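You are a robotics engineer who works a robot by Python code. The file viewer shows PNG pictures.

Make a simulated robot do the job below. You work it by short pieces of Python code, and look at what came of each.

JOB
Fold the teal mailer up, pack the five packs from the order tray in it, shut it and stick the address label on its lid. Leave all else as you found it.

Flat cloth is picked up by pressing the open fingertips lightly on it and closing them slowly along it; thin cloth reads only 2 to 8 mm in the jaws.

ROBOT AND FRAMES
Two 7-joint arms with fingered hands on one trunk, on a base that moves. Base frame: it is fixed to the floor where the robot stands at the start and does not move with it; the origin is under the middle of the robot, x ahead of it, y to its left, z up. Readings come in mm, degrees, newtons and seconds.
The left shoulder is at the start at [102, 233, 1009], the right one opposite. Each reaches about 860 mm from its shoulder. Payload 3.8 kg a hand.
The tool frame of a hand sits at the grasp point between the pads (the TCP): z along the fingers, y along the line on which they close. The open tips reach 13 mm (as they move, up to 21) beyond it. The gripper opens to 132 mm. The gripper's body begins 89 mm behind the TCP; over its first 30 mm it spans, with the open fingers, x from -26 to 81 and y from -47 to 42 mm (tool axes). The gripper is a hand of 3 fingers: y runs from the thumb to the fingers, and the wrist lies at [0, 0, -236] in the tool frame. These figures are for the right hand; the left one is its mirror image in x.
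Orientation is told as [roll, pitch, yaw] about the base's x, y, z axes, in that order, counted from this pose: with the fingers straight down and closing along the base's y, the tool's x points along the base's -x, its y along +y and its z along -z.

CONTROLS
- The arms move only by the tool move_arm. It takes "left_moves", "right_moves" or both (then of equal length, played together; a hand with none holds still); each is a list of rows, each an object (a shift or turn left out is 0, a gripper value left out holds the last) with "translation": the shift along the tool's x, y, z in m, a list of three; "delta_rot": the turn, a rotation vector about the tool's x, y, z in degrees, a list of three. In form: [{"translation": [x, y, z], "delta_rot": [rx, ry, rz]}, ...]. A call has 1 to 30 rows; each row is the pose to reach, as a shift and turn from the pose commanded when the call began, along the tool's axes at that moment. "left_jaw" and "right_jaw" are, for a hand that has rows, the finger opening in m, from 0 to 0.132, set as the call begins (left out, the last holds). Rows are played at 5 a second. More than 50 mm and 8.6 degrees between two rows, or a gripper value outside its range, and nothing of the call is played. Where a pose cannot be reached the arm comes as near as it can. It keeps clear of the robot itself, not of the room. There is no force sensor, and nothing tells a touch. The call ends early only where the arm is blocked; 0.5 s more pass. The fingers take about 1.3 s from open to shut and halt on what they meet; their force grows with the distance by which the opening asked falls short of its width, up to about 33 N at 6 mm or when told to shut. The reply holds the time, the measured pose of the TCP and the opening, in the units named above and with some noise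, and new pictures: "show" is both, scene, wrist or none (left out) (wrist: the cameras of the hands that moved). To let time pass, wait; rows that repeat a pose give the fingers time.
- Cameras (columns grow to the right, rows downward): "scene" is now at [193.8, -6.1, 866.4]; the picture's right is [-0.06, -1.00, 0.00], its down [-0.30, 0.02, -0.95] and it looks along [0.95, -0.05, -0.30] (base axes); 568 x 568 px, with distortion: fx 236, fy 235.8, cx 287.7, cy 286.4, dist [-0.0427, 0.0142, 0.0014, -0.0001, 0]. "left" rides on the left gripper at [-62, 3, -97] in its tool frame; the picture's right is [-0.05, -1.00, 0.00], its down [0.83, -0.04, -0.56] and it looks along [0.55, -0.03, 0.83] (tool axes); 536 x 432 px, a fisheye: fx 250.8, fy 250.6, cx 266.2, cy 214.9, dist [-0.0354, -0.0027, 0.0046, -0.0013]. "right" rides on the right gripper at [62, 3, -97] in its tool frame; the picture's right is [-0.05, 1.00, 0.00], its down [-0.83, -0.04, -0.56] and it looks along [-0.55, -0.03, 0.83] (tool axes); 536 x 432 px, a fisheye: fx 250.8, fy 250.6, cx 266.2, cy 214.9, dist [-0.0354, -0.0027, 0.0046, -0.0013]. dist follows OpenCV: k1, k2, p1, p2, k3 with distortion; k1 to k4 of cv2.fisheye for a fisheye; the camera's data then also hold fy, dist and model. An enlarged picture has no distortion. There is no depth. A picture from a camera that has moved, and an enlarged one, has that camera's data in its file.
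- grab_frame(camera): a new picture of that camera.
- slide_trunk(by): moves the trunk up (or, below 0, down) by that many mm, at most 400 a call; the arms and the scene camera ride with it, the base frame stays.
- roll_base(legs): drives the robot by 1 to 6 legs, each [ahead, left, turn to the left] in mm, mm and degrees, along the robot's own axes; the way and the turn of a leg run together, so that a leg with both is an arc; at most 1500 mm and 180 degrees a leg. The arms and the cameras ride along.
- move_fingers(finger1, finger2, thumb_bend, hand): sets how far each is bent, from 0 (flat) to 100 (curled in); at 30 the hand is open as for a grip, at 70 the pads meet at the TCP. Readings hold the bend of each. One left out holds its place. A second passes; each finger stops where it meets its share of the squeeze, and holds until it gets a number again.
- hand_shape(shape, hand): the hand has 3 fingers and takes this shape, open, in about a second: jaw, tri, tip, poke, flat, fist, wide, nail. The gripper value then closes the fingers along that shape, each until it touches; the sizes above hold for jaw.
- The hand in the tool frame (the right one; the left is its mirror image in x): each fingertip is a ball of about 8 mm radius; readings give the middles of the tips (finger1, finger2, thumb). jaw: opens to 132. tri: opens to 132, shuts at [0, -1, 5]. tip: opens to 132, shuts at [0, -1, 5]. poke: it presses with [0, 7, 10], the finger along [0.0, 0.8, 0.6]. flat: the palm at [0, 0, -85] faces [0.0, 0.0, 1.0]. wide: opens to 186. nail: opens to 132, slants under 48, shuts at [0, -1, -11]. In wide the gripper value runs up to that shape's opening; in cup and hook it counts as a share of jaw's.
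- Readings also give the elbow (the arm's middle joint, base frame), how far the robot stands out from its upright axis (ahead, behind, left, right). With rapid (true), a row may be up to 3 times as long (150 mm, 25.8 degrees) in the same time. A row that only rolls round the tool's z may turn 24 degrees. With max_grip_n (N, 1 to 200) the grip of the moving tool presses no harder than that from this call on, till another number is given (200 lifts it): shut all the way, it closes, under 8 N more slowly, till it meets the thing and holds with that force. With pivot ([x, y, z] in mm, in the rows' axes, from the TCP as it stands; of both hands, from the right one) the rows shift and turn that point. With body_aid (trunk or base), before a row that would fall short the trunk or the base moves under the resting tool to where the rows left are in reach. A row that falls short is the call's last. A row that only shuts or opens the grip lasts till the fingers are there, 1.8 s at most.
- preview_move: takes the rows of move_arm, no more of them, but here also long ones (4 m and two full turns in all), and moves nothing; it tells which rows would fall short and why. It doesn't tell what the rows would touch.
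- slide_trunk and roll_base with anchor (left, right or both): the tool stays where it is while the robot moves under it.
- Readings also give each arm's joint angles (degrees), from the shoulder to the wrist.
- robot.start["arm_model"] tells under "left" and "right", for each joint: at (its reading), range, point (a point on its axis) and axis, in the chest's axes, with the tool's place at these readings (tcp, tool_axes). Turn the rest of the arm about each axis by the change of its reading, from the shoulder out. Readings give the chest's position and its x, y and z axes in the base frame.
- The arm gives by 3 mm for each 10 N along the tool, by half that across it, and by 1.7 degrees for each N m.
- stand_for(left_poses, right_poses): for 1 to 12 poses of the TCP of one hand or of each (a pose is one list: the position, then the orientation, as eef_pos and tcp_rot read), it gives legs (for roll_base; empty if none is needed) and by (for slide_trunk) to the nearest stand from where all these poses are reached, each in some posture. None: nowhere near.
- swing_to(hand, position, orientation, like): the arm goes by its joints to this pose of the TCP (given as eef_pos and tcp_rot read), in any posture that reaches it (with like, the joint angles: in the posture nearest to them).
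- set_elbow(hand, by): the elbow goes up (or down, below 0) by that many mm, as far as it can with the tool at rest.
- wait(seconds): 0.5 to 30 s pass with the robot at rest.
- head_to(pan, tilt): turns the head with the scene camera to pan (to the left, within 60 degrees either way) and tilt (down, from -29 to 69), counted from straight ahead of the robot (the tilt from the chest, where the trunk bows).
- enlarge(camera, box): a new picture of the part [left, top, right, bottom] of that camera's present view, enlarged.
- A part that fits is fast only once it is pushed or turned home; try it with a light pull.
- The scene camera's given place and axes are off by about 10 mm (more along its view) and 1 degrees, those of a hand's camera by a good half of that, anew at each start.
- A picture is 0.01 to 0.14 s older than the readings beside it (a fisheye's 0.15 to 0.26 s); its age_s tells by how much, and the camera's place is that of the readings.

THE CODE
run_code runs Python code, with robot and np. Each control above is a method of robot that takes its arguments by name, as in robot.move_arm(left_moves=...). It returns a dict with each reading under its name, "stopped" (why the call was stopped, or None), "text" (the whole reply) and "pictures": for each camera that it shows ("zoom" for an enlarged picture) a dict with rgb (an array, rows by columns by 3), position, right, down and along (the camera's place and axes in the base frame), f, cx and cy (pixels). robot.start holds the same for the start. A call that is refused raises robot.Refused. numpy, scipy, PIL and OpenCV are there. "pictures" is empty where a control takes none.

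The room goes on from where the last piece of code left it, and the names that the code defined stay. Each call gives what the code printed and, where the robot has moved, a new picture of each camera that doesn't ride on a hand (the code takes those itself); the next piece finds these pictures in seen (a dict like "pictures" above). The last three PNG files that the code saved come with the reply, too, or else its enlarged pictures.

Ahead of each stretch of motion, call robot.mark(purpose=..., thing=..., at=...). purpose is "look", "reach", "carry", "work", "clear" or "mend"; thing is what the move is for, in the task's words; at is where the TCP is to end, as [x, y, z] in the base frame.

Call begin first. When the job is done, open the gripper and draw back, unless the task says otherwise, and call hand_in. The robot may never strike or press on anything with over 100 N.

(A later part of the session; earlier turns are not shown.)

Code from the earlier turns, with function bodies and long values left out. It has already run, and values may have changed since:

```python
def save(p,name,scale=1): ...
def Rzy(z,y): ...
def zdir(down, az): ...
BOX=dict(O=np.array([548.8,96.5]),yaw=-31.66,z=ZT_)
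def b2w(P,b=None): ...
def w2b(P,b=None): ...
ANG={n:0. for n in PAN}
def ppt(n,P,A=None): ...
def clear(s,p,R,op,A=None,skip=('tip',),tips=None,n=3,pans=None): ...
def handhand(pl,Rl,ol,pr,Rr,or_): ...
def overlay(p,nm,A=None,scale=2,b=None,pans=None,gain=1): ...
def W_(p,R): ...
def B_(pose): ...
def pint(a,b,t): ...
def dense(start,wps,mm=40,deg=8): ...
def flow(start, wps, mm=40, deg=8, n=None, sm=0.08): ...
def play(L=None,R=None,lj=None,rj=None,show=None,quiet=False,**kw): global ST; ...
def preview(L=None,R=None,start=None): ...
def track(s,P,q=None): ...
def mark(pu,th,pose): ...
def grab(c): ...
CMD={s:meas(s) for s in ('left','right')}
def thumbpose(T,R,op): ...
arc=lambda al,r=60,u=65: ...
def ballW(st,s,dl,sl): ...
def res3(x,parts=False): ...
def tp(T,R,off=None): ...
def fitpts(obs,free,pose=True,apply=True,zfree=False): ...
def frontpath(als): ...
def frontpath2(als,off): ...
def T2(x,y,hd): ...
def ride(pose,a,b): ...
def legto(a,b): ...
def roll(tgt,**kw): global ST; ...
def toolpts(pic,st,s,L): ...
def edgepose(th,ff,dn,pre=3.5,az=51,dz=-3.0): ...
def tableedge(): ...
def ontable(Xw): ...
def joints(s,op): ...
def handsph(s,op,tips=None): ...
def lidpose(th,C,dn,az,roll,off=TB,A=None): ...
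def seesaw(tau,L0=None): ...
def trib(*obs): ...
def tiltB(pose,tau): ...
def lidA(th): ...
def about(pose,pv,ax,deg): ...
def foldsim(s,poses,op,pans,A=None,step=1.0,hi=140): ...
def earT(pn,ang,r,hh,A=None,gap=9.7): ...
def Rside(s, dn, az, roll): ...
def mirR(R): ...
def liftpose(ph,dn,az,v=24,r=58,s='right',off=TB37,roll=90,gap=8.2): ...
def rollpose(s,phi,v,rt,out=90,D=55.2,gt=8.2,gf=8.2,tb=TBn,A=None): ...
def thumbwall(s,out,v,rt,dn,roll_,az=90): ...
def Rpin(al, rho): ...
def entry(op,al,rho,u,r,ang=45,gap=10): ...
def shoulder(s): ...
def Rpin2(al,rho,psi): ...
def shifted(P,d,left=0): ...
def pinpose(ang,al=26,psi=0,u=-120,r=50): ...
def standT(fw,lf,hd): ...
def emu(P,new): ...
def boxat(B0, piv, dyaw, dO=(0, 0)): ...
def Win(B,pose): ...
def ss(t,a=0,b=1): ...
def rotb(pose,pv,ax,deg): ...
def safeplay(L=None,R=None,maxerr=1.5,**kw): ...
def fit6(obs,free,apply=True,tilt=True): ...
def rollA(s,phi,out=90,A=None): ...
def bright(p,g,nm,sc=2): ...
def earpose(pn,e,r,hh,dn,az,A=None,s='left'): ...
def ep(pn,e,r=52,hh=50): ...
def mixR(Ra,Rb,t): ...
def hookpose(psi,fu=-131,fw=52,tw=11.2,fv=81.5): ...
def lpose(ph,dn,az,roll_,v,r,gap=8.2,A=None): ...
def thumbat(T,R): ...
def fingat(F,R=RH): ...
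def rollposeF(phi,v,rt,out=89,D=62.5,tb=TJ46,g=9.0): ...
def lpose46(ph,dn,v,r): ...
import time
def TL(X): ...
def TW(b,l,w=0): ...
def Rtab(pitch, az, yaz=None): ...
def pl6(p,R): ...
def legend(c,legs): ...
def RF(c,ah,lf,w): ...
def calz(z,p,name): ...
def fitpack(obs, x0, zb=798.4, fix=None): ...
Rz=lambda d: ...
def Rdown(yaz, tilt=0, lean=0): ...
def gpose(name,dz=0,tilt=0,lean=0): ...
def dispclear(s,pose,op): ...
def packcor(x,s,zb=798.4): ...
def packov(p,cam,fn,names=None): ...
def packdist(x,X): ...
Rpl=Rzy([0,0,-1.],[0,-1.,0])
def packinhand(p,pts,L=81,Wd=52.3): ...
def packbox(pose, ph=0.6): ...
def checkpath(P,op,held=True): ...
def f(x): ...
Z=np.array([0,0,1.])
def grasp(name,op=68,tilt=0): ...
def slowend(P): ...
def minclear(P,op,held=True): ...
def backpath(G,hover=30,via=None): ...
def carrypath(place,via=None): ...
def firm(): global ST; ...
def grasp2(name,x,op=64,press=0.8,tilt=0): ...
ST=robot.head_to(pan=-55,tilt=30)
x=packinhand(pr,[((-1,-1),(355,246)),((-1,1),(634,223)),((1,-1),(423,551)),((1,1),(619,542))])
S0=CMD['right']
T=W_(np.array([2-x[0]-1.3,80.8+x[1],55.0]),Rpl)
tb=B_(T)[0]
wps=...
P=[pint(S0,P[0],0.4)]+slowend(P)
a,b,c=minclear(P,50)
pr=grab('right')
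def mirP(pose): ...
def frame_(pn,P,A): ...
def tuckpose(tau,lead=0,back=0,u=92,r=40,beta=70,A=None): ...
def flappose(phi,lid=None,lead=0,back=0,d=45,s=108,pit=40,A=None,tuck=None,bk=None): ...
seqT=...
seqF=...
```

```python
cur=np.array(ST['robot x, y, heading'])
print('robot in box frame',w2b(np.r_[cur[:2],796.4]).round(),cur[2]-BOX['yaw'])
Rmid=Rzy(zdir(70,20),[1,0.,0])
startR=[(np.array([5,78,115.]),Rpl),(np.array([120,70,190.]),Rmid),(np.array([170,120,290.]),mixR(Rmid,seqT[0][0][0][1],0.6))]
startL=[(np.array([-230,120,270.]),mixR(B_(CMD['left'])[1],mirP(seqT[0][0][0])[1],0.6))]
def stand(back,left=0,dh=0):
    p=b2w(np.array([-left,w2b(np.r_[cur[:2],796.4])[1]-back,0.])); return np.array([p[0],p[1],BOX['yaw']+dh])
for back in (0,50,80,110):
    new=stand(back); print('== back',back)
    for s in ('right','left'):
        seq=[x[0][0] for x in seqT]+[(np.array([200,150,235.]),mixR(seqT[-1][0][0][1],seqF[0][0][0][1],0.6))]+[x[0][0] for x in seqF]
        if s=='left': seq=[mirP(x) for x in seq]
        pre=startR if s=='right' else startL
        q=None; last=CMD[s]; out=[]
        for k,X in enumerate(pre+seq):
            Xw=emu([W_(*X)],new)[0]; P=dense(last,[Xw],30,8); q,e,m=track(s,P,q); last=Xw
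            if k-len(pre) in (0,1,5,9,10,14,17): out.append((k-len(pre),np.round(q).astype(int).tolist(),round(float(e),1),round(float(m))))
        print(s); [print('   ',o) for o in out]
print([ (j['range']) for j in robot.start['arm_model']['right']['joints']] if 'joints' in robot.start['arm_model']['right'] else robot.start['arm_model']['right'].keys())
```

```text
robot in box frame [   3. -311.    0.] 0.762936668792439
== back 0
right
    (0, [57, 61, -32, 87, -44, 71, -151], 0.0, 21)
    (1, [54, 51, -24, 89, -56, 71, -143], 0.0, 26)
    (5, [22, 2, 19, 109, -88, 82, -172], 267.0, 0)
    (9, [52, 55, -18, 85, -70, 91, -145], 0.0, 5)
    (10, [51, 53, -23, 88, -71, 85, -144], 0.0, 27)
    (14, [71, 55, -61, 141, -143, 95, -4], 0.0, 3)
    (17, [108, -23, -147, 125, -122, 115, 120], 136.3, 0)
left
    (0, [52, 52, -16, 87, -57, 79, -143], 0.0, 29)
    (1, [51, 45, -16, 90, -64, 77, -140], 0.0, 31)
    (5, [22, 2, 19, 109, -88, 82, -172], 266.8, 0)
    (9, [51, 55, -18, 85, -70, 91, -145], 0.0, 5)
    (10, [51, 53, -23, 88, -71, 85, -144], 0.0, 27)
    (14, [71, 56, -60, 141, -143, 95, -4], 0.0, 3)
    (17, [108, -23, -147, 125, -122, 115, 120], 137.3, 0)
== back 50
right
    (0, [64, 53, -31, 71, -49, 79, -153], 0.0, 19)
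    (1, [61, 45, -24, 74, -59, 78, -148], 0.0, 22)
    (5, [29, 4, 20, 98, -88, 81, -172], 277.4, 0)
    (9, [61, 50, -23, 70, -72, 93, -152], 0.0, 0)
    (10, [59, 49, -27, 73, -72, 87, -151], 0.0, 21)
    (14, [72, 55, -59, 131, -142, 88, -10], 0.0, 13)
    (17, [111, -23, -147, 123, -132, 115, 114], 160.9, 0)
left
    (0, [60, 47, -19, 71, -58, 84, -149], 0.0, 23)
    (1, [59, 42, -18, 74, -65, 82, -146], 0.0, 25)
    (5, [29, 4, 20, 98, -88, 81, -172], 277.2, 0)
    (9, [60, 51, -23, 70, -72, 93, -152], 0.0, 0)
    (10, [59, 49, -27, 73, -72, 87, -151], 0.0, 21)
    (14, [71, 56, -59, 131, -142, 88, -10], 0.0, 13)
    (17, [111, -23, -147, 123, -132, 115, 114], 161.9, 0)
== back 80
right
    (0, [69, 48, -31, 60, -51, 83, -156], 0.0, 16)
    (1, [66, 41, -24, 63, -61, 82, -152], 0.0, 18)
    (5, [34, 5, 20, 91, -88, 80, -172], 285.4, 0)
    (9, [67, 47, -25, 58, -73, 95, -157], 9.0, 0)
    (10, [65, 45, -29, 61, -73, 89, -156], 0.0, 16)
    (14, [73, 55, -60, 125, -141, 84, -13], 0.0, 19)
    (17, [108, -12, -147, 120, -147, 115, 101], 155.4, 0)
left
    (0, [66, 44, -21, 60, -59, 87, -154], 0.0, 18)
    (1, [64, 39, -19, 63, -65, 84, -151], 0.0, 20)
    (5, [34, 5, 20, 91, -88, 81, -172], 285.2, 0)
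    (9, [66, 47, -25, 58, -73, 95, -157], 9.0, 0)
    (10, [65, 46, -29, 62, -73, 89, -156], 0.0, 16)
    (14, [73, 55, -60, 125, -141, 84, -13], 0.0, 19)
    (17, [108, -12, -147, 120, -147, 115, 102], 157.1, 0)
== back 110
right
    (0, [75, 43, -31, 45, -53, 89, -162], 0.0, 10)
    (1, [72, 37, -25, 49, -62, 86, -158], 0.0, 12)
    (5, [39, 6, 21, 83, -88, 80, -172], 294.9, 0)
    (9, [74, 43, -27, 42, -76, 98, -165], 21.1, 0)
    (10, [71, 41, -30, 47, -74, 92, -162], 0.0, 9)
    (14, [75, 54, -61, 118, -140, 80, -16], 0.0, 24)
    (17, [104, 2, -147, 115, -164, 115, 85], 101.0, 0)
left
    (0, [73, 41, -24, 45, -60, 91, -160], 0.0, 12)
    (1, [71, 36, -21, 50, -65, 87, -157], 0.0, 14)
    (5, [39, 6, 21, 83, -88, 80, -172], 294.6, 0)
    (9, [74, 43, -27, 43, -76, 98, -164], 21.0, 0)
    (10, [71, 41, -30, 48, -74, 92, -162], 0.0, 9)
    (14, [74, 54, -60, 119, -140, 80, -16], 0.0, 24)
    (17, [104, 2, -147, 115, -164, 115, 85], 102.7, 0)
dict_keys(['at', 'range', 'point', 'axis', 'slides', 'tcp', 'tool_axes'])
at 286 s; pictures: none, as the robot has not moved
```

```python
print(robot.start['arm_model']['right']['range'])
FL=np.diag([-1.,-1,1])
def tuckposeF(*a,**k):
    (p,R),A=tuckpose(*a,**k); return (p,R@FL),A
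def flappose(phi,lid=None,lead=0,back=0,d=45,s=108,pit=40,A=None,tuck=None,bk=None,out=0):
    A=dict(ANG if A is None else A); A['flR']=phi; A['flL']=phi
    if lid is not None: A['lid']=lid
    if tuck is not None: A['tuck']=tuck
    if bk is not None: A['back']=bk
    o,ed,es,ei=frame_('flR',(115.5+d,239.5+s,1.5),A)
    a=np.cos(np.radians(pit))*ed+np.sin(np.radians(pit))*es
    pose=(o+a*(4.5+back),Rzy(-a,-ei))
    # lead: turn about the pinch's own x axis (only the pads roll)
    ax=pose[1][:,0]*(-np.sign(pose[1][:,0]@es))
    return rotb(pose,o,ax,lead),A
for r_,b_ in ((40,70),(44,65),(44,60)):
    print(r_,b_)
    for (pose,A),op in [(tuckposeF(0,0,45,r=r_,beta=b_),36),(tuckposeF(0,r=r_,beta=b_),3),(tuckposeF(60,5,r=r_,beta=b_),3),(tuckposeF(112,5,r=r_,beta=b_),3),(tuckposeF(112,5,r=r_,beta=b_),20)]:
        print('  ',pose[0].round(),clear('right',*pose,op,A,n=3,pans=['lid','flR']))
res=[]
for back in (0,40,80):
  new=stand(back)
  for pit in (40,50,60):
    for lag in (0,-15,-25):
        seq=[tuckposeF(t,5,r=44,beta=65)[0] for t in (0,40,80,112)]+[(np.array([200,150,235.]),mixR(tuckposeF(112,5)[0][1],flappose(0,pit=pit)[0][1],0.6)),flappose(0,back=45,pit=pit)[0],flappose(0,pit=pit)[0],flappose(45,lead=10,pit=pit)[0],flappose(93,lead=lag,pit=pit)[0],flappose(93,20,lead=lag,pit=pit,bk=90)[0],flappose(93,42,lead=lag,pit=pit,bk=90)[0]]
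        q=None; last=CMD['right']; es=[]; ms=[]
        for X in [(np.array([5,78,115.]),Rpl)]+seq:
            Xw=emu([W_(*X)],new)[0]; q,e,m=track('right',dense(last,[Xw],40,12),q); last=Xw; es.append(e); ms.append(m)
        pose,A=flappose(93,42,lead=lag,pit=pit,bk=90,tuck=60)
        print(back,pit,lag,'err',np.round(es).astype(int).tolist(),'marg',np.round(ms).astype(int).tolist(),np.round(q).astype(int).tolist(),clear('right',*pose,3,A,n=1,pans=['tuck','lid','front','topR']))
```

```text
[[-66.0, 170.0], [-23.0, 147.0], [-147.0, 147.0], [2.0, 144.0], [-164.0, 164.0], [-115.0, 115.0], [-172.0, 172.0]]
40 70
   [139. 184. 294.] [(54.8, 'lid', 'f1d'), (59.7, 'flR', 'f1d'), (251.5, 'table', 'cam')]
   [ 96. 183. 278.] [(25.8, 'lid', 'f1d'), (34.4, 'flR', 'f1d'), (236.2, 'table', 'cam')]
   [ 96. 145. 261.] [(23.4, 'lid', 'f1d'), (26.8, 'flR', 'f1d'), (220.1, 'table', 'f1m')]
   [ 96. 140. 225.] [(11.7, 'flR', 'f1m'), (12.2, 'lid', 'f1d'), (150.5, 'table', 'wrist')]
   [ 96. 140. 225.] [(8.7, 'lid', 'f1d'), (9.1, 'flR', 'f1m'), (150.5, 'table', 'wrist')]
44 65
   [137. 185. 302.] [(61.2, 'lid', 'f1d'), (66.9, 'flR', 'f1d'), (270.1, 'table', 'cam')]
   [ 96. 183. 283.] [(30.5, 'lid', 'f1d'), (38.9, 'flR', 'f1d'), (251.1, 'table', 'cam')]
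   [ 96. 142. 263.] [(28.0, 'lid', 'f1d'), (31.3, 'flR', 'f1d'), (224.4, 'table', 'f1m')]
   [ 96. 135. 223.] [(16.8, 'lid', 'f1d'), (17.6, 'flR', 'f1m'), (142.1, 'table', 'wrist')]
   [ 96. 135. 223.] [(13.4, 'lid', 'f1d'), (14.8, 'flR', 'f1d'), (142.1, 'table', 'wrist')]
44 60
   [135. 185. 305.] [(64.4, 'lid', 'f1d'), (70.6, 'flR', 'f1d'), (284.6, 'table', 'cam')]
   [ 96. 183. 283.] [(31.5, 'lid', 'f1d'), (39.8, 'flR', 'f1d'), (262.2, 'table', 'cam')]
   [ 96. 141. 263.] [(29.1, 'lid', 'f1d'), (32.2, 'flR', 'f1d'), (226.4, 'table', 'f1m')]
   [ 96. 135. 223.] [(17.8, 'lid', 'f1d'), (19.6, 'flR', 'f1d'), (135.2, 'table', 'wrist')]
   [ 96. 135. 223.] [(14.4, 'lid', 'f1d'), (16.5, 'flR', 'f1d'), (135.2, 'table', 'wrist')]
0 40 0 err [0, 0, 0, 0, 0, 0, 0, 0, 0, 0, 14, 52] marg [26, 35, 29, 23, 25, 30, 26, 27, 8, 3, 0, 0] [116, -23, -147, 128, -121, 115, 121] [(27.5, 'topR', 'f2m')]
0 40 -15 err [0, 0, 0, 0, 0, 0, 0, 0, 0, 0, 225, 148] marg [26, 35, 29, 23, 25, 30, 26, 27, 8, 2, 0, 0] [113, -23, -147, 133, -132, 115, 129] [(28.4, 'topR', 'f2d')]
0 40 -25 err [0, 0, 0, 0, 0, 0, 0, 0, 0, 0, 66, 0] marg [26, 35, 29, 23, 25, 30, 26, 27, 8, 3, 0, 2] [-22, 10, -19, 133, -136, 11, -132] [(28.5, 'topR', 'f2d')]
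0 50 0 err [0, 0, 0, 0, 0, 0, 0, 0, 0, 0, 28, 5] marg [26, 35, 29, 23, 25, 29, 26, 29, 12, 9, 0, 0] [120, -17, -147, 135, -130, 113, 116] [(25.6, 'tuck', 'cam')]
0 50 -15 err [0, 0, 0, 0, 0, 0, 0, 0, 0, 0, 157, 134] marg [26, 35, 29, 23, 25, 29, 26, 29, 12, 8, 0, 0] [118, -23, -147, 141, -142, 115, 127] [(29.1, 'topR', 'f2d')]
0 50 -25 err [0, 0, 0, 0, 0, 0, 0, 0, 0, 0, 92, 38] marg [26, 35, 29, 23, 25, 29, 26, 29, 12, 8, 0, 0] [-23, 2, -15, 139, -148, 30, -119] [(28.7, 'topR', 'f2d')]
0 60 0 err [0, 0, 0, 0, 0, 0, 0, 0, 0, 0, 27, 25] marg [26, 35, 29, 23, 25, 28, 26, 30, 17, 16, 0, 0] [120, -2, -142, 141, -142, 112, 102] [(16.9, 'tuck', 'thp')]
0 60 -15 err [0, 0, 0, 0, 0, 0, 0, 0, 0, 0, 82, 199] marg [26, 35, 29, 23, 25, 28, 26, 30, 17, 14, 0, 0] [114, 3, -147, 144, -164, 115, 99] [(19.4, 'tuck', 'thp')]
0 60 -25 err [0, 0, 0, 0, 0, 0, 0, 0, 0, 0, 73, 124] marg [26, 35, 29, 23, 25, 28, 26, 30, 17, 14, 0, 0] [-17, 9, -17, 144, -164, 44, -92] [(21.5, 'tuck', 'thp')]
40 40 0 err [0, 0, 0, 0, 0, 0, 0, 0, 0, 0, 0, 70] marg [26, 37, 38, 31, 33, 28, 21, 22, 16, 11, 3, 0] [115, -17, -147, 125, -132, 115, 113] [(27.5, 'topR', 'f2m')]
40 40 -15 err [0, 0, 0, 0, 0, 0, 0, 0, 0, 0, 227, 317] marg [26, 37, 38, 31, 33, 28, 21, 22, 16, 10, 0, 0] [107, -6, -147, 132, -163, 115, 101] [(28.4, 'topR', 'f2d')]
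40 40 -25 err [0, 0, 0, 0, 0, 0, 0, 0, 0, 0, 32, 0] marg [26, 37, 38, 31, 33, 28, 21, 22, 16, 11, 0, 7] [-15, 7, -16, 129, -138, 15, -129] [(28.5, 'topR', 'f2d')]
40 50 0 err [0, 0, 0, 0, 0, 0, 0, 0, 0, 0, 0, 6] marg [26, 37, 38, 31, 33, 26, 24, 26, 20, 17, 2, 0] [117, -4, -147, 132, -143, 115, 103] [(25.6, 'tuck', 'cam')]
40 50 -15 err [0, 0, 0, 0, 0, 0, 0, 0, 0, 0, 95, 269] marg [26, 37, 38, 31, 33, 26, 24, 26, 20, 16, 0, 0] [108, 10, -147, 138, -164, 115, 87] [(29.1, 'topR', 'f2d')]
40 50 -25 err [0, 0, 0, 0, 0, 0, 0, 0, 0, 0, 30, 25] marg [26, 37, 38, 31, 33, 26, 24, 26, 20, 16, 0, 0] [-15, 1, -12, 135, -151, 33, -115] [(28.7, 'topR', 'f2d')]
40 60 0 err [0, 0, 0, 0, 0, 0, 0, 0, 0, 0, 0, 0] marg [26, 37, 38, 31, 33, 25, 24, 28, 26, 24, 4, 2] [115, 12, -139, 138, -155, 110, 86] [(16.9, 'tuck', 'thp')]
40 60 -15 err [0, 0, 0, 0, 0, 0, 0, 0, 0, 0, 4, 266] marg [26, 37, 38, 31, 33, 25, 24, 28, 26, 23, 0, 0] [87, 49, -123, 144, -164, 107, 40] [(19.4, 'tuck', 'thp')]
40 60 -25 err [0, 0, 0, 0, 0, 0, 0, 0, 0, 0, 0, 59] marg [26, 37, 38, 31, 33, 25, 24, 28, 26, 22, 1, 0] [-8, 10, -15, 140, -164, 47, -88] [(21.5, 'tuck', 'thp')]
80 40 0 err [0, 0, 0, 0, 0, 0, 0, 0, 0, 0, 6, 58] marg [27, 38, 48, 40, 42, 25, 14, 15, 25, 19, 0, 0] [112, -4, -147, 121, -146, 115, 100] [(27.5, 'topR', 'f2m')]
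80 40 -15 err [0, 0, 0, 0, 0, 0, 0, 0, 0, 0, 190, 497] marg [27, 38, 48, 40, 42, 25, 14, 15, 25, 18, 0, 0] [59, 54, -105, 144, -164, 111, 14] [(28.4, 'topR', 'f2d')]
80 40 -25 err [0, 0, 0, 0, 0, 0, 0, 0, 0, 0, 33, 0] marg [27, 38, 48, 40, 42, 25, 14, 15, 25, 19, 0, 6] [-8, 6, -13, 124, -140, 17, -125] [(28.5, 'topR', 'f2d')]
80 50 0 err [0, 0, 0, 0, 0, 0, 0, 0, 0, 0, 0, 2] marg [27, 38, 48, 40, 42, 24, 18, 19, 29, 25, 4, 0] [115, 5, -147, 128, -153, 111, 92] [(25.6, 'tuck', 'cam')]
80 50 -15 err [0, 0, 0, 0, 0, 0, 0, 0, 0, 0, 68, 395] marg [27, 38, 48, 40, 42, 24, 18, 19, 29, 24, 0, 0] [59, 57, -97, 144, -164, 100, 15] [(29.1, 'topR', 'f2d')]
80 50 -25 err [0, 0, 0, 0, 0, 0, 0, 0, 0, 0, 14, 32] marg [27, 38, 48, 40, 42, 24, 18, 19, 29, 25, 0, 0] [-7, 2, -11, 130, -154, 34, -109] [(28.7, 'topR', 'f2d')]
80 60 0 err [0, 0, 0, 0, 0, 0, 0, 0, 0, 0, 0, 0] marg [27, 38, 48, 40, 42, 22, 21, 22, 35, 33, 10, 1] [112, 22, -136, 133, -163, 105, 74] [(16.9, 'tuck', 'thp')]
80 60 -15 err [0, 0, 0, 0, 0, 0, 0, 0, 0, 0, 0, 281] marg [27, 38, 48, 40, 42, 22, 21, 22, 35, 32, 7, 0] [58, 59, -86, 144, -164, 89, 12] [(19.4, 'tuck', 'thp')]
80 60 -25 err [0, 0, 0, 0, 0, 0, 0, 0, 0, 0, 0, 43] marg [27, 38, 48, 40, 42, 22, 21, 22, 35, 32, 8, 0] [0, 14, -15, 134, -164, 47, -81] [(21.5, 'tuck', 'thp')]
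at 286 s; pictures: none, as the robot has not moved
```

```python
S0=CMD['right']; U=(S0[0]+72*Z,S0[1])
mark('clear','blue pack',U)
play(R=[S0],rj=72)
safeplay(R=[pint(S0,U,t) for t in (0.2,0.6,1.0)])
cur=np.array(ST['robot x, y, heading']); S2=stand(75)
mark('reach','tuck flap of the mailer',ride(CMD['right'],cur,S2))
roll(S2)
ST=robot.head_to(pan=0,tilt=26)
cur=np.array(ST['robot x, y, heading'])
time.sleep(0.5)
ps=grab('scene'); pl=grab('left'); pr=grab('right')
overlay(ps,'scene',ANG).save('s.png'); overlay(pl,'left',ANG).save('l.png'); overlay(pr,'right',ANG).save('r.png')
```

```text
right tcp [ 1.9 78.7 54.8] off [-0.4  2.1 -0.2] rot off [-0.1  0.1 -0.2] grip 71.5 q [75, 29, -67, 101, -109, 94, 85] tips [[14.1, 34.3, 50.1], [-10.4, 35.0, 49.4], [1.8, 123.3, 50.6]]
  right tcp [  1.9  76.1 126.9] off [-0.4 -0.5 -0.1] rot off [ 0.   0.1 -0.2] grip 72.4 q [81, 31, -62, 104, -102, 100, 87] tips [[14.1, 31.7, 122.1], [-10.6, 32.1, 122.1], [1.8, 120.7, 122.8]]
base [201.1 -63.8   3.3] stopped None
  left tcp [-298.4  -12.1  151.8] off [1.9 2.4 1.8] rot off [ 0.1 -0.2  0.1] grip 55.7 q [54, 78, -39, 122, -92, 96, -30] tips [[-334.2, -3.4, 146.0], [-332.9, -27.8, 146.3], [-261.7, -8.8, 147.7]]
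  right tcp [  6.1   0.6 127.1] off [1.4 2.2 0.1] rot off [-0.1  0.1 -0.2] grip 72.4 q [81, 30, -62, 104, -102, 100, 87] tips [[17.7, -43.9, 122.4], [-7.0, -43.2, 122.4], [6.6, 45.2, 122.9]]
at 292 s; pictures: scene, s.png, l.png, r.png
```

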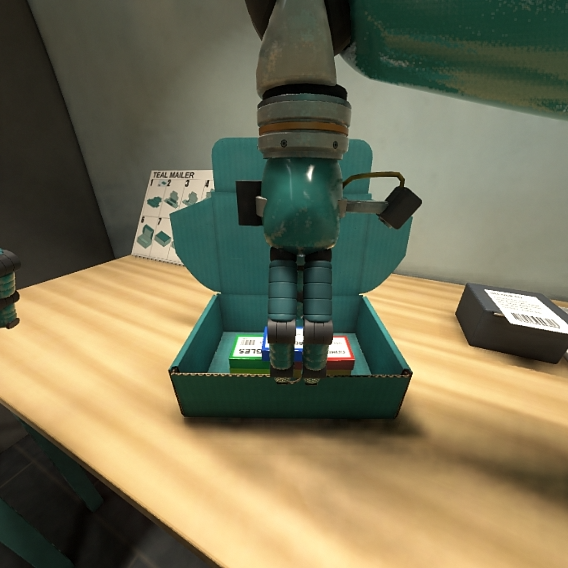

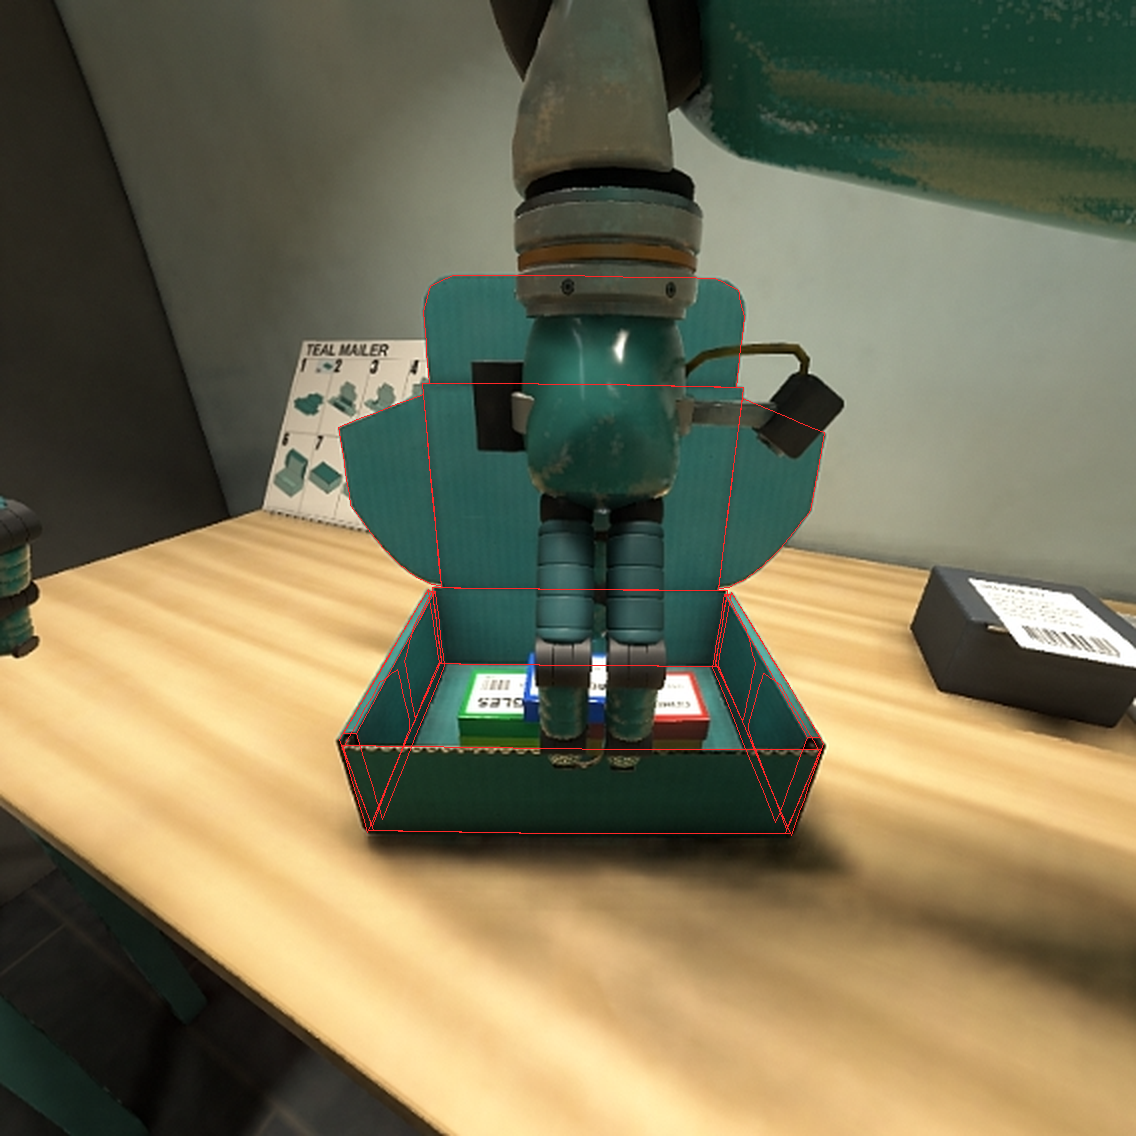

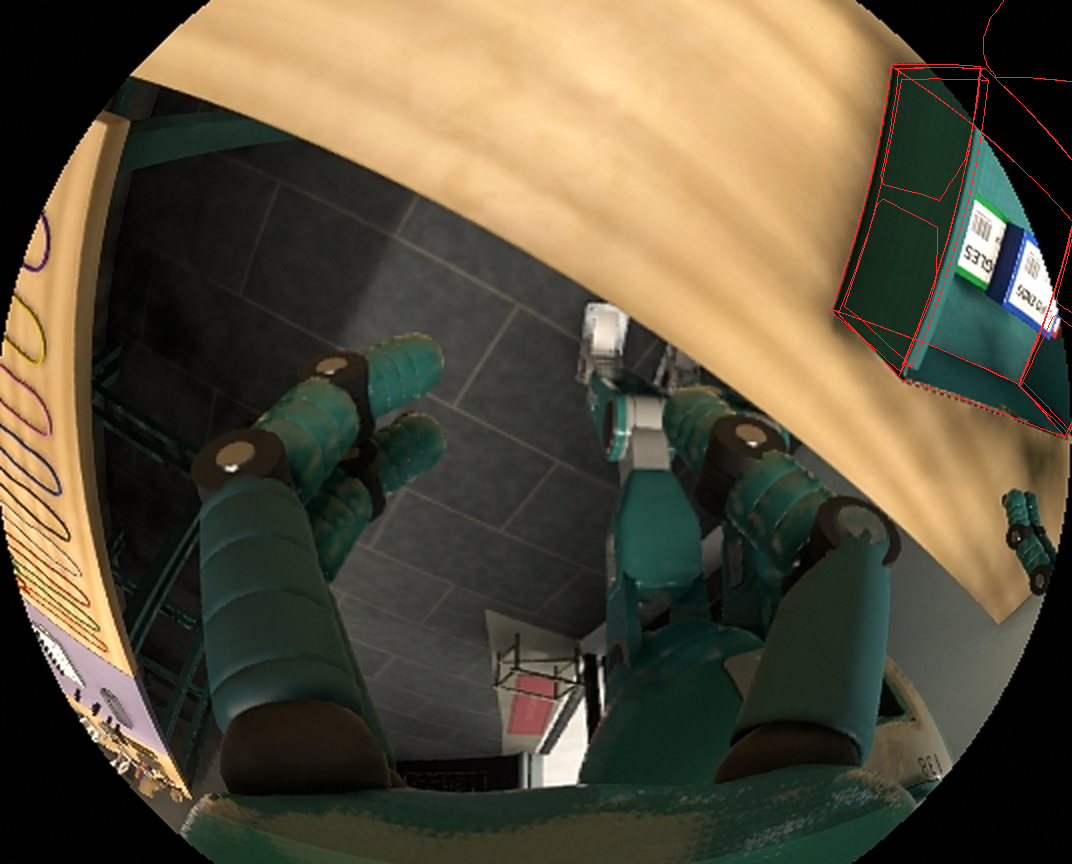

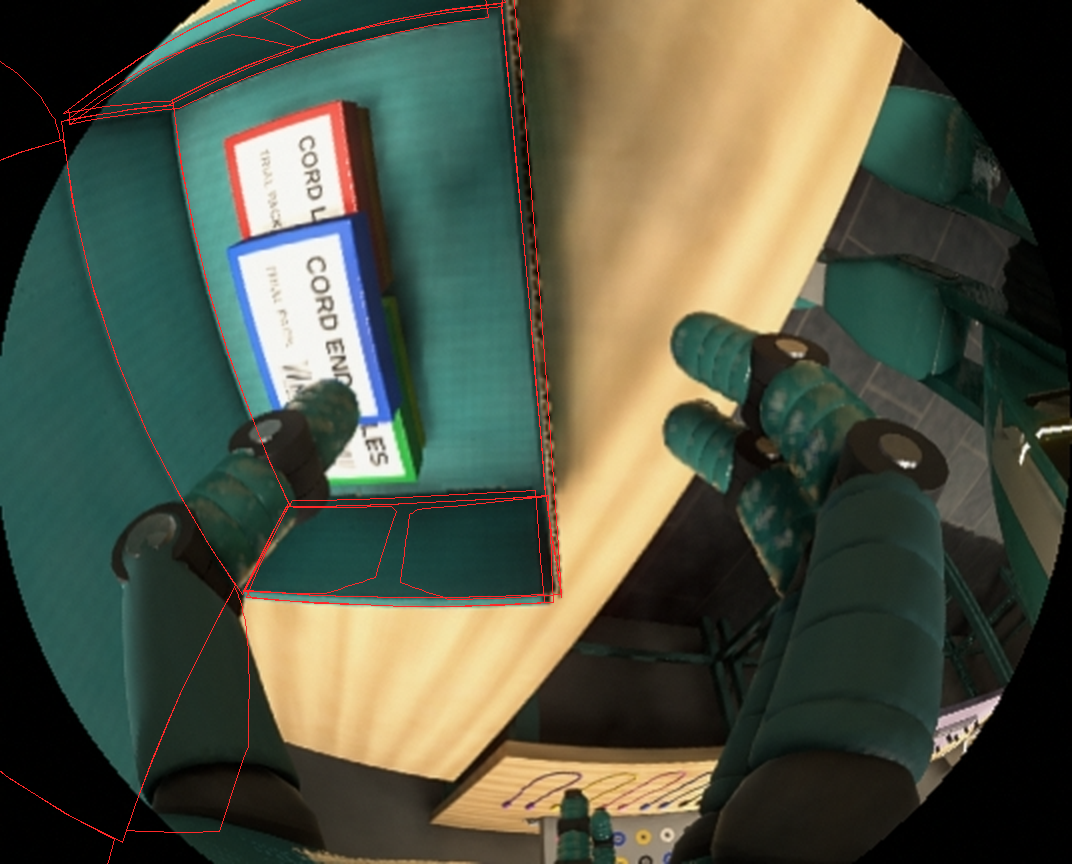

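```python
TP=lambda tau,lead=0,back=0: tuckposeF(tau,lead,back,r=43,beta=65)
pre=TP(0,0,48)[0]
Rr0=B_(CMD['right'])[1]; Rl0=B_(CMD['left'])[1]
wR=[(np.array([90,50,215.]),mixR(Rr0,pre[1],0.4)),(np.array([165,135,295.]),mixR(Rr0,pre[1],0.85)),(pre[0]+np.array([10,0,4.]),pre[1]),pre]
preL=mirP(pre)
wL=[(np.array([-255,60,230.]),mixR(Rl0,preL[1],0.45)),(np.array([-185,145,298.]),mixR(Rl0,preL[1],0.88)),(preL[0]+np.array([-10,0,4.]),preL[1]),preL]
PR=flow(CMD['right'],[W_(*x) for x in wR],45,8); PL=flow(CMD['left'],[W_(*x) for x in wL],45,8)
n=max(len(PR),len(PL)); PR=flow(CMD['right'],[W_(*x) for x in wR],45,8,n=n); PL=flow(CMD['left'],[W_(*x) for x in wL],45,8,n=n)
def pathclear(s,P,op,A=None,pans=None):
    return min((clear(s,*B_(X),op,A or ANG,n=1,skip=(),pans=pans)[0],i) for i,X in enumerate(P))
print(n,pathclear('right',PR,60),pathclear('left',PL,56),track('right',PR),track('left',PL))
preview(PL,PR)
```

```text
14 ((35.1, 'tuck', 'thtip'), 9) ((36.0, 'tuck', 'f2tip'), 13) (array([ 78.,  56., -52.,  62., -37.,  77.,  20.]), np.float64(0.0), np.float64(25.4)) (array([ 88.,  61., -74.,  63., -20.,  73.,  11.]), np.float64(0.0), np.float64(22.5))
every row is in reach
left fingertips at the last pose, as now bent (base frame): [[734.0, 106.0, 1090.0], [736.0, 96.0, 1112.0], [807.0, 106.0, 1095.0]]
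right fingertips at the last pose, as now bent (base frame): [[742.0, -174.0, 1089.0], [743.0, -164.0, 1111.0], [831.0, -165.0, 1092.0]]
at 292 s; pictures: scene
```

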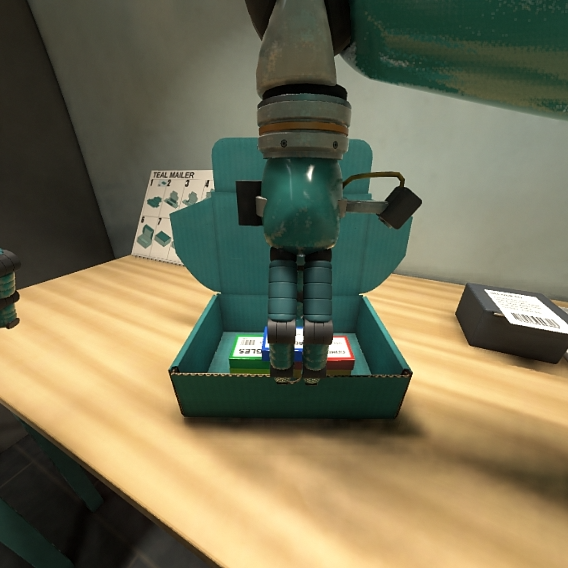

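```python
mark('reach','tuck flap of the mailer',W_(*TP(0)[0]))
safeplay(L=PL,R=PR,lj=34,rj=34)
time.sleep(0.6)
ps=grab('scene'); pl=grab('left'); pr=grab('right')
overlay(ps,'scene',ANG).save('s.png'); overlay(pl,'left',ANG,gain=1.5).save('l.png'); overlay(pr,'right',ANG,gain=1.5).save('r.png')
```

```text
left tcp [-138.7  188.8  302.9] off [0.9 3.6 1.1] rot off [-0.1  0.   0.2] grip 33.5 q [72, 50, -34, 60, -52, 84, 26] tips [[-138.9, 162.4, 292.5], [-128.7, 165.4, 313.8], [-135.2, 215.0, 298.6]]
  right tcp [140.3 188.2 299.6] off [ 0.8  3.1 -2.2] rot off [ 0.1 -0.  -0.1] grip 34.3 q [69, 45, -24, 60, -62, 89, 28] tips [[140.6, 161.9, 289.0], [129.9, 163.8, 310.6], [137.2, 213.6, 294.9]]
at 295 s; pictures: scene, s.png, l.png, r.png
```

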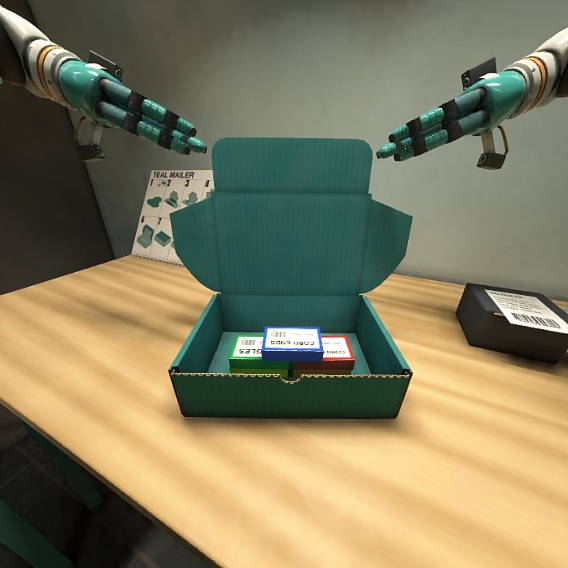

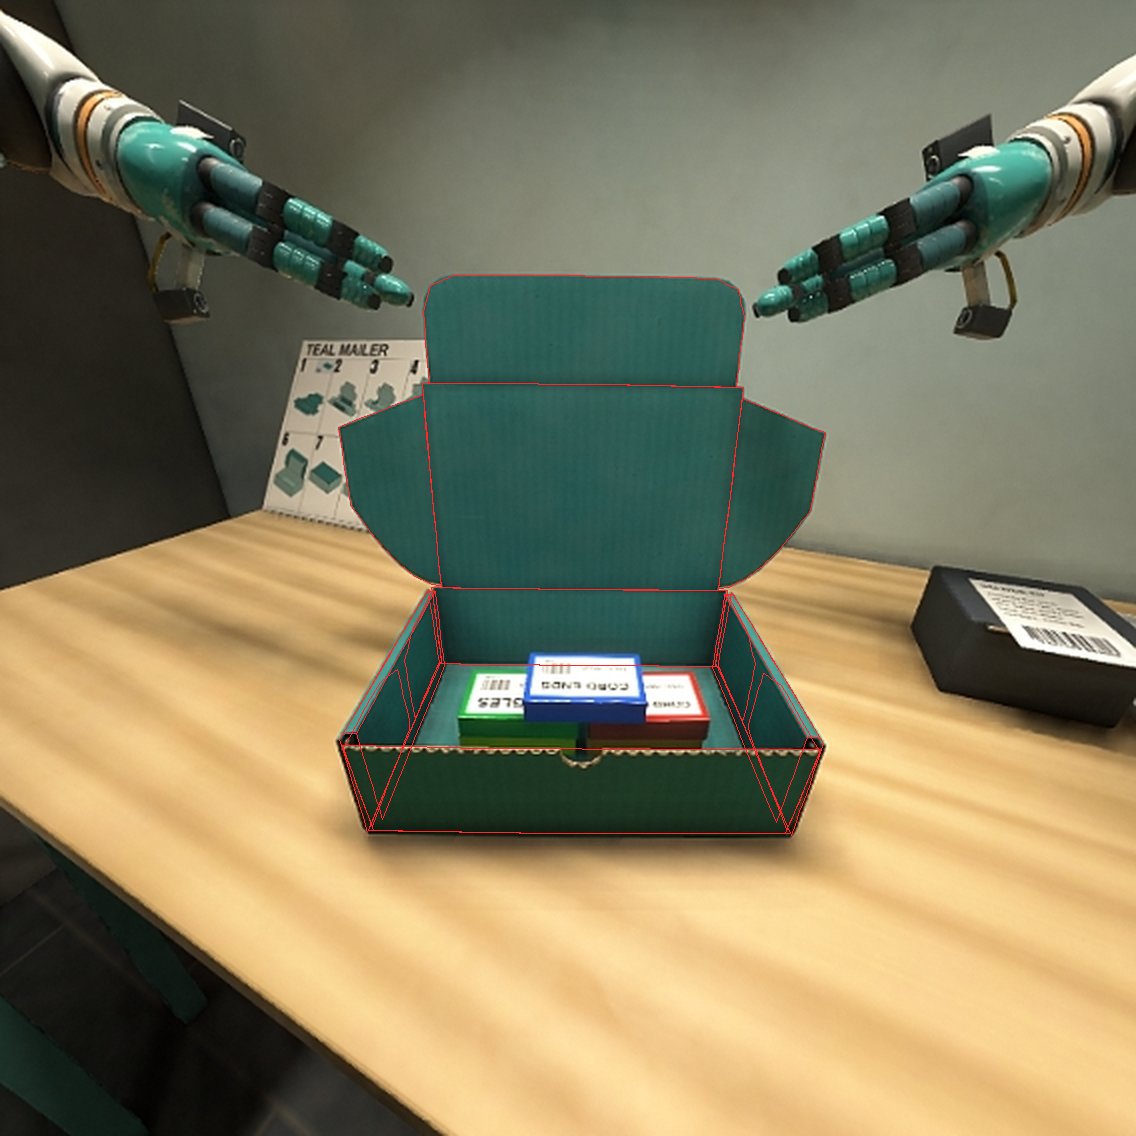

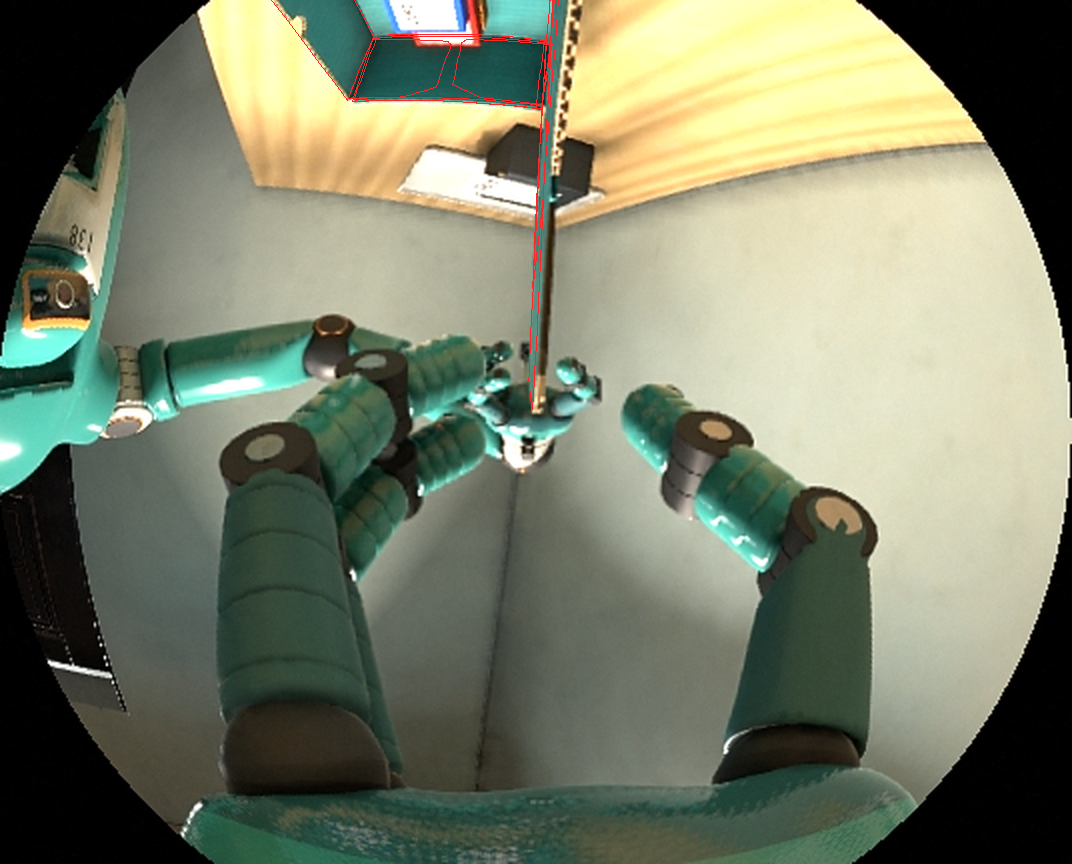

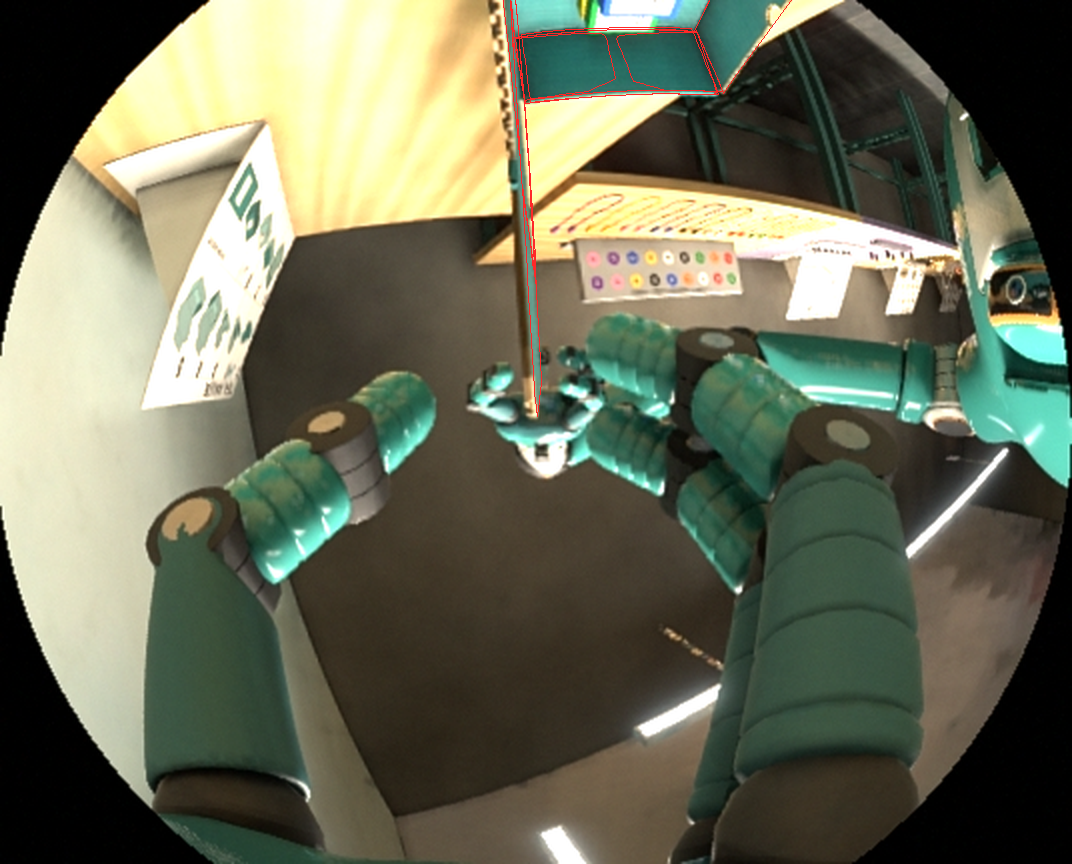

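```python
OFF={'left':np.array([0.9,3.2,1.1]),'right':np.array([0.8,2.8,-2.0])}
def both(pose,dv=np.zeros(3)):
    l=mirP(pose); return W_(l[0]+dv-OFF['left'],l[1]),W_(pose[0]+dv-OFF['right'],pose[1])
def playboth(poses,dvs=None,**kw):
    LR=[both(p,np.zeros(3) if dvs is None else np.array(dvs[i] if np.ndim(dvs)>1 else dvs,float)) for i,p in enumerate(poses)]
    return safeplay(L=[a for a,b in LR],R=[b for a,b in LR],**kw)
DV=np.array([0,1.5,0])
playboth([TP(0,0,b)[0] for b in (32,12,0)],DV,lj=26,rj=26)
mark('work','tuck flap of the mailer',both(TP(110,5)[0])[1])
playboth([TP(0)[0]],DV,lj=0,rj=0,max_grip_n=20)
time.sleep(0.5)
pl=grab('left'); pr=grab('right')
overlay(pl,'left',ANG,gain=1.5).save('l.png'); overlay(pr,'right',ANG,gain=1.5).save('r.png'); print(ST['left_fingertips'],ST['right_fingertips'])
```

```text
left tcp [-96.  184.4 282.8] off [1.  2.7 2.3] rot off [-0.1  0.  -0.1] grip 26.4 q [71, 47, -36, 65, -54, 78, 28] tips [[-95.8, 162.3, 272.0], [-86.5, 163.7, 293.5], [-92.8, 205.4, 278.8]]
  right tcp [ 96.8 185.7 281.9] off [ 1.5  3.7 -1.7] rot off [ 0.  -0.  -0.1] grip 24.5 q [68, 42, -26, 64, -64, 83, 31] tips [[97.0, 164.7, 270.5], [87.3, 166.6, 292.0], [92.6, 205.0, 278.8]]
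  left tcp [-95.7 184.6 282.6] off [1.3 2.9 2.1] rot off [-0.1  0.  -0.1] grip 0.1 q [71, 47, -35, 65, -54, 78, 28] tips [[-95.9, 177.7, 270.6], [-86.0, 179.1, 291.2], [-93.5, 192.8, 280.7]]
  right tcp [ 94.7 184.5 283.4] off [-0.5  2.4 -0.2] rot off [ 0.1 -0.  -0.1] grip 0.1 q [68, 42, -26, 64, -64, 83, 31] tips [[95.5, 176.9, 271.0], [85.9, 178.2, 292.1], [91.8, 192.9, 281.9]]
[[-11.5, 5.7, 5.1], [11.4, 6.2, 5.4], [-0.1, -8.4, 2.4]] [[12.1, 6.5, 4.8], [-11.1, 7.0, 4.6], [-0.6, -8.5, 3.0]]
at 298 s; pictures: scene, l.png, r.png
```

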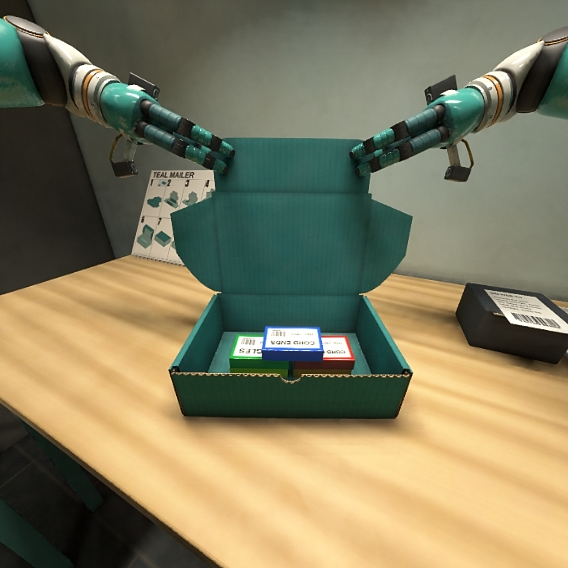

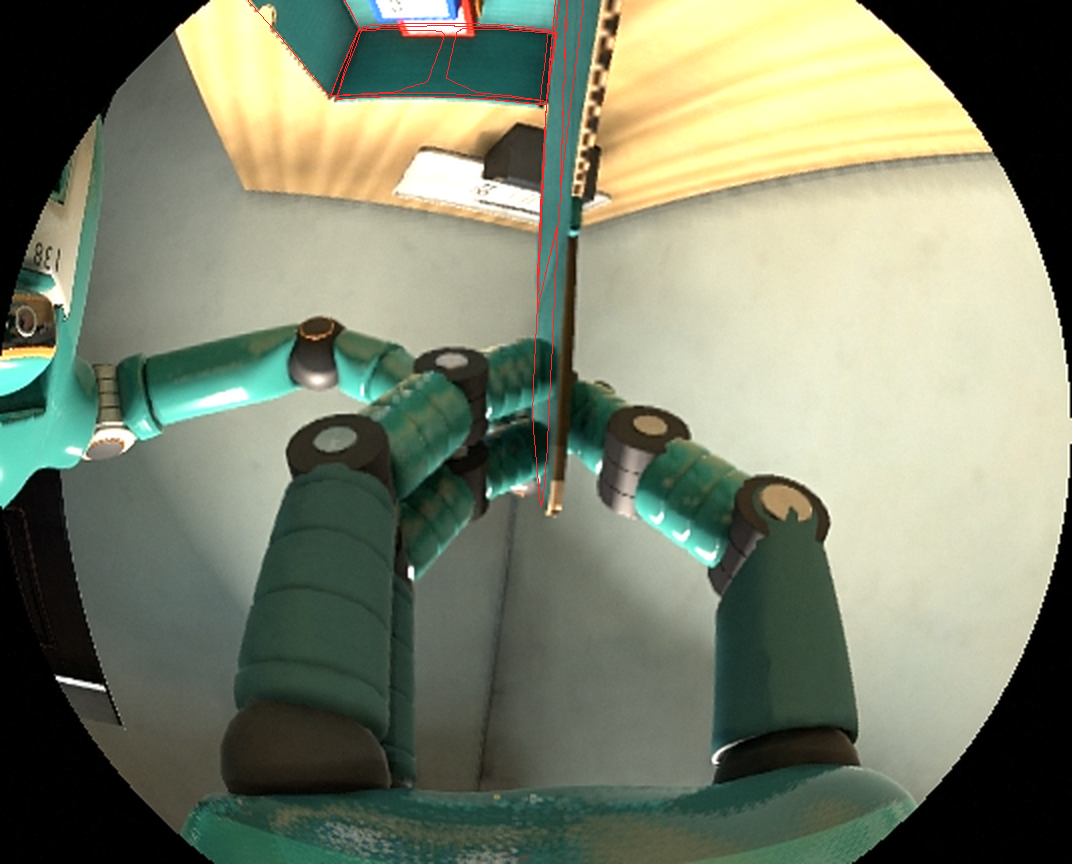

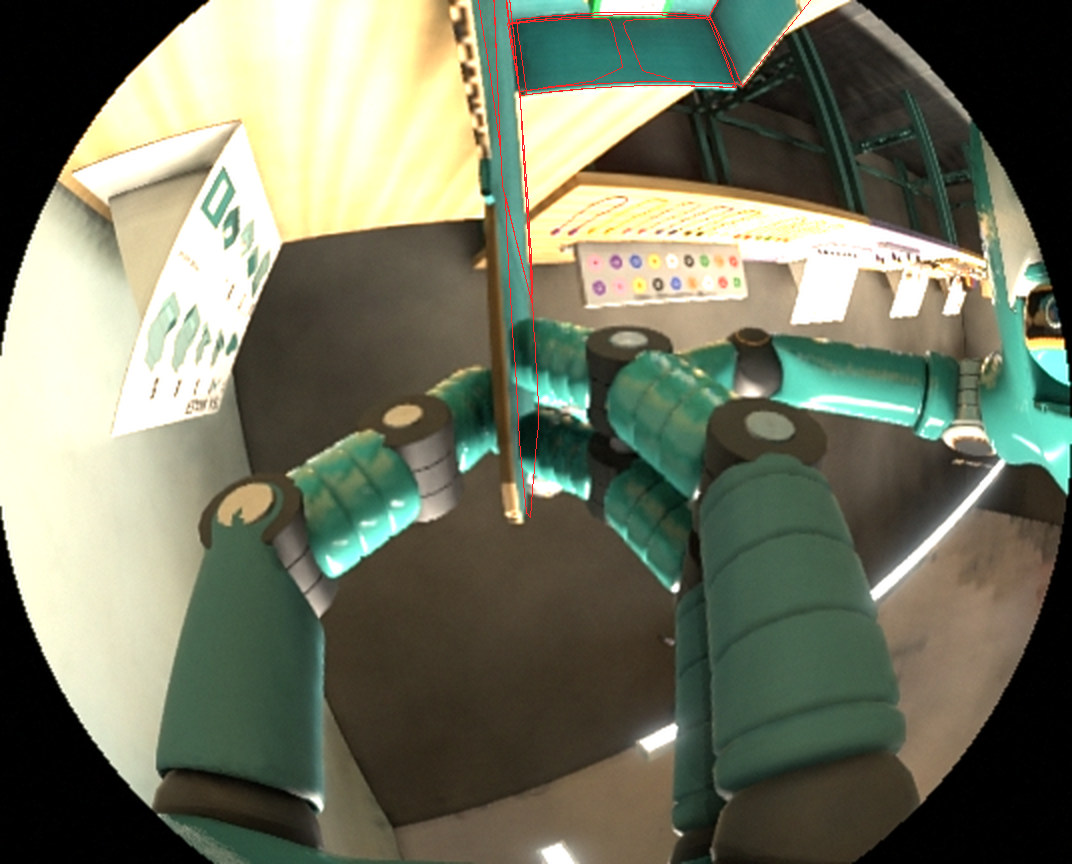

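```python
taus=[2,8,16,24,32,40,48,56]
poses=[TP(t,min(4,t))[0] for t in taus]
dvs=[DV+np.array([0,-3.0,-1.5])*min(1,t/24) for t in taus]
playboth(poses,dvs)
time.sleep(0.5)
A=dict(ANG,tuck=56)
ps=grab('scene'); pl=grab('left'); pr=grab('right')
overlay(ps,'scene',A).save('s.png'); overlay(pl,'left',A,gain=1.5).save('l.png'); overlay(pr,'right',A,gain=1.5).save('r.png'); print(ST['left_fingertips'],ST['right_fingertips'])
```

```text
left tcp [-94.5 142.5 265.9] off [2.5 2.8 3.5] rot off [ 0.4 -0.4  0.3] grip 0.1 q [43, 53, -22, 103, -71, 45, -11] tips [[-94.7, 149.6, 254.1], [-86.0, 132.2, 267.7], [-90.7, 149.1, 272.4]]
  right tcp [ 95.9 143.5 266.3] off [0.6 3.4 0.8] rot off [ 0.2  0.4 -0.5] grip 0.0 q [40, 44, -13, 103, -80, 54, -7] tips [[96.6, 150.5, 253.5], [85.9, 132.8, 266.3], [92.5, 149.7, 272.1]]
[[-11.5, 5.7, 5.1], [12.2, 4.5, 3.7], [0.1, -9.1, 4.3]] [[12.1, 6.5, 4.8], [-12.2, 6.2, 5.2], [0.1, -8.3, 3.9]]
at 300 s; pictures: scene, s.png, l.png, r.png
```

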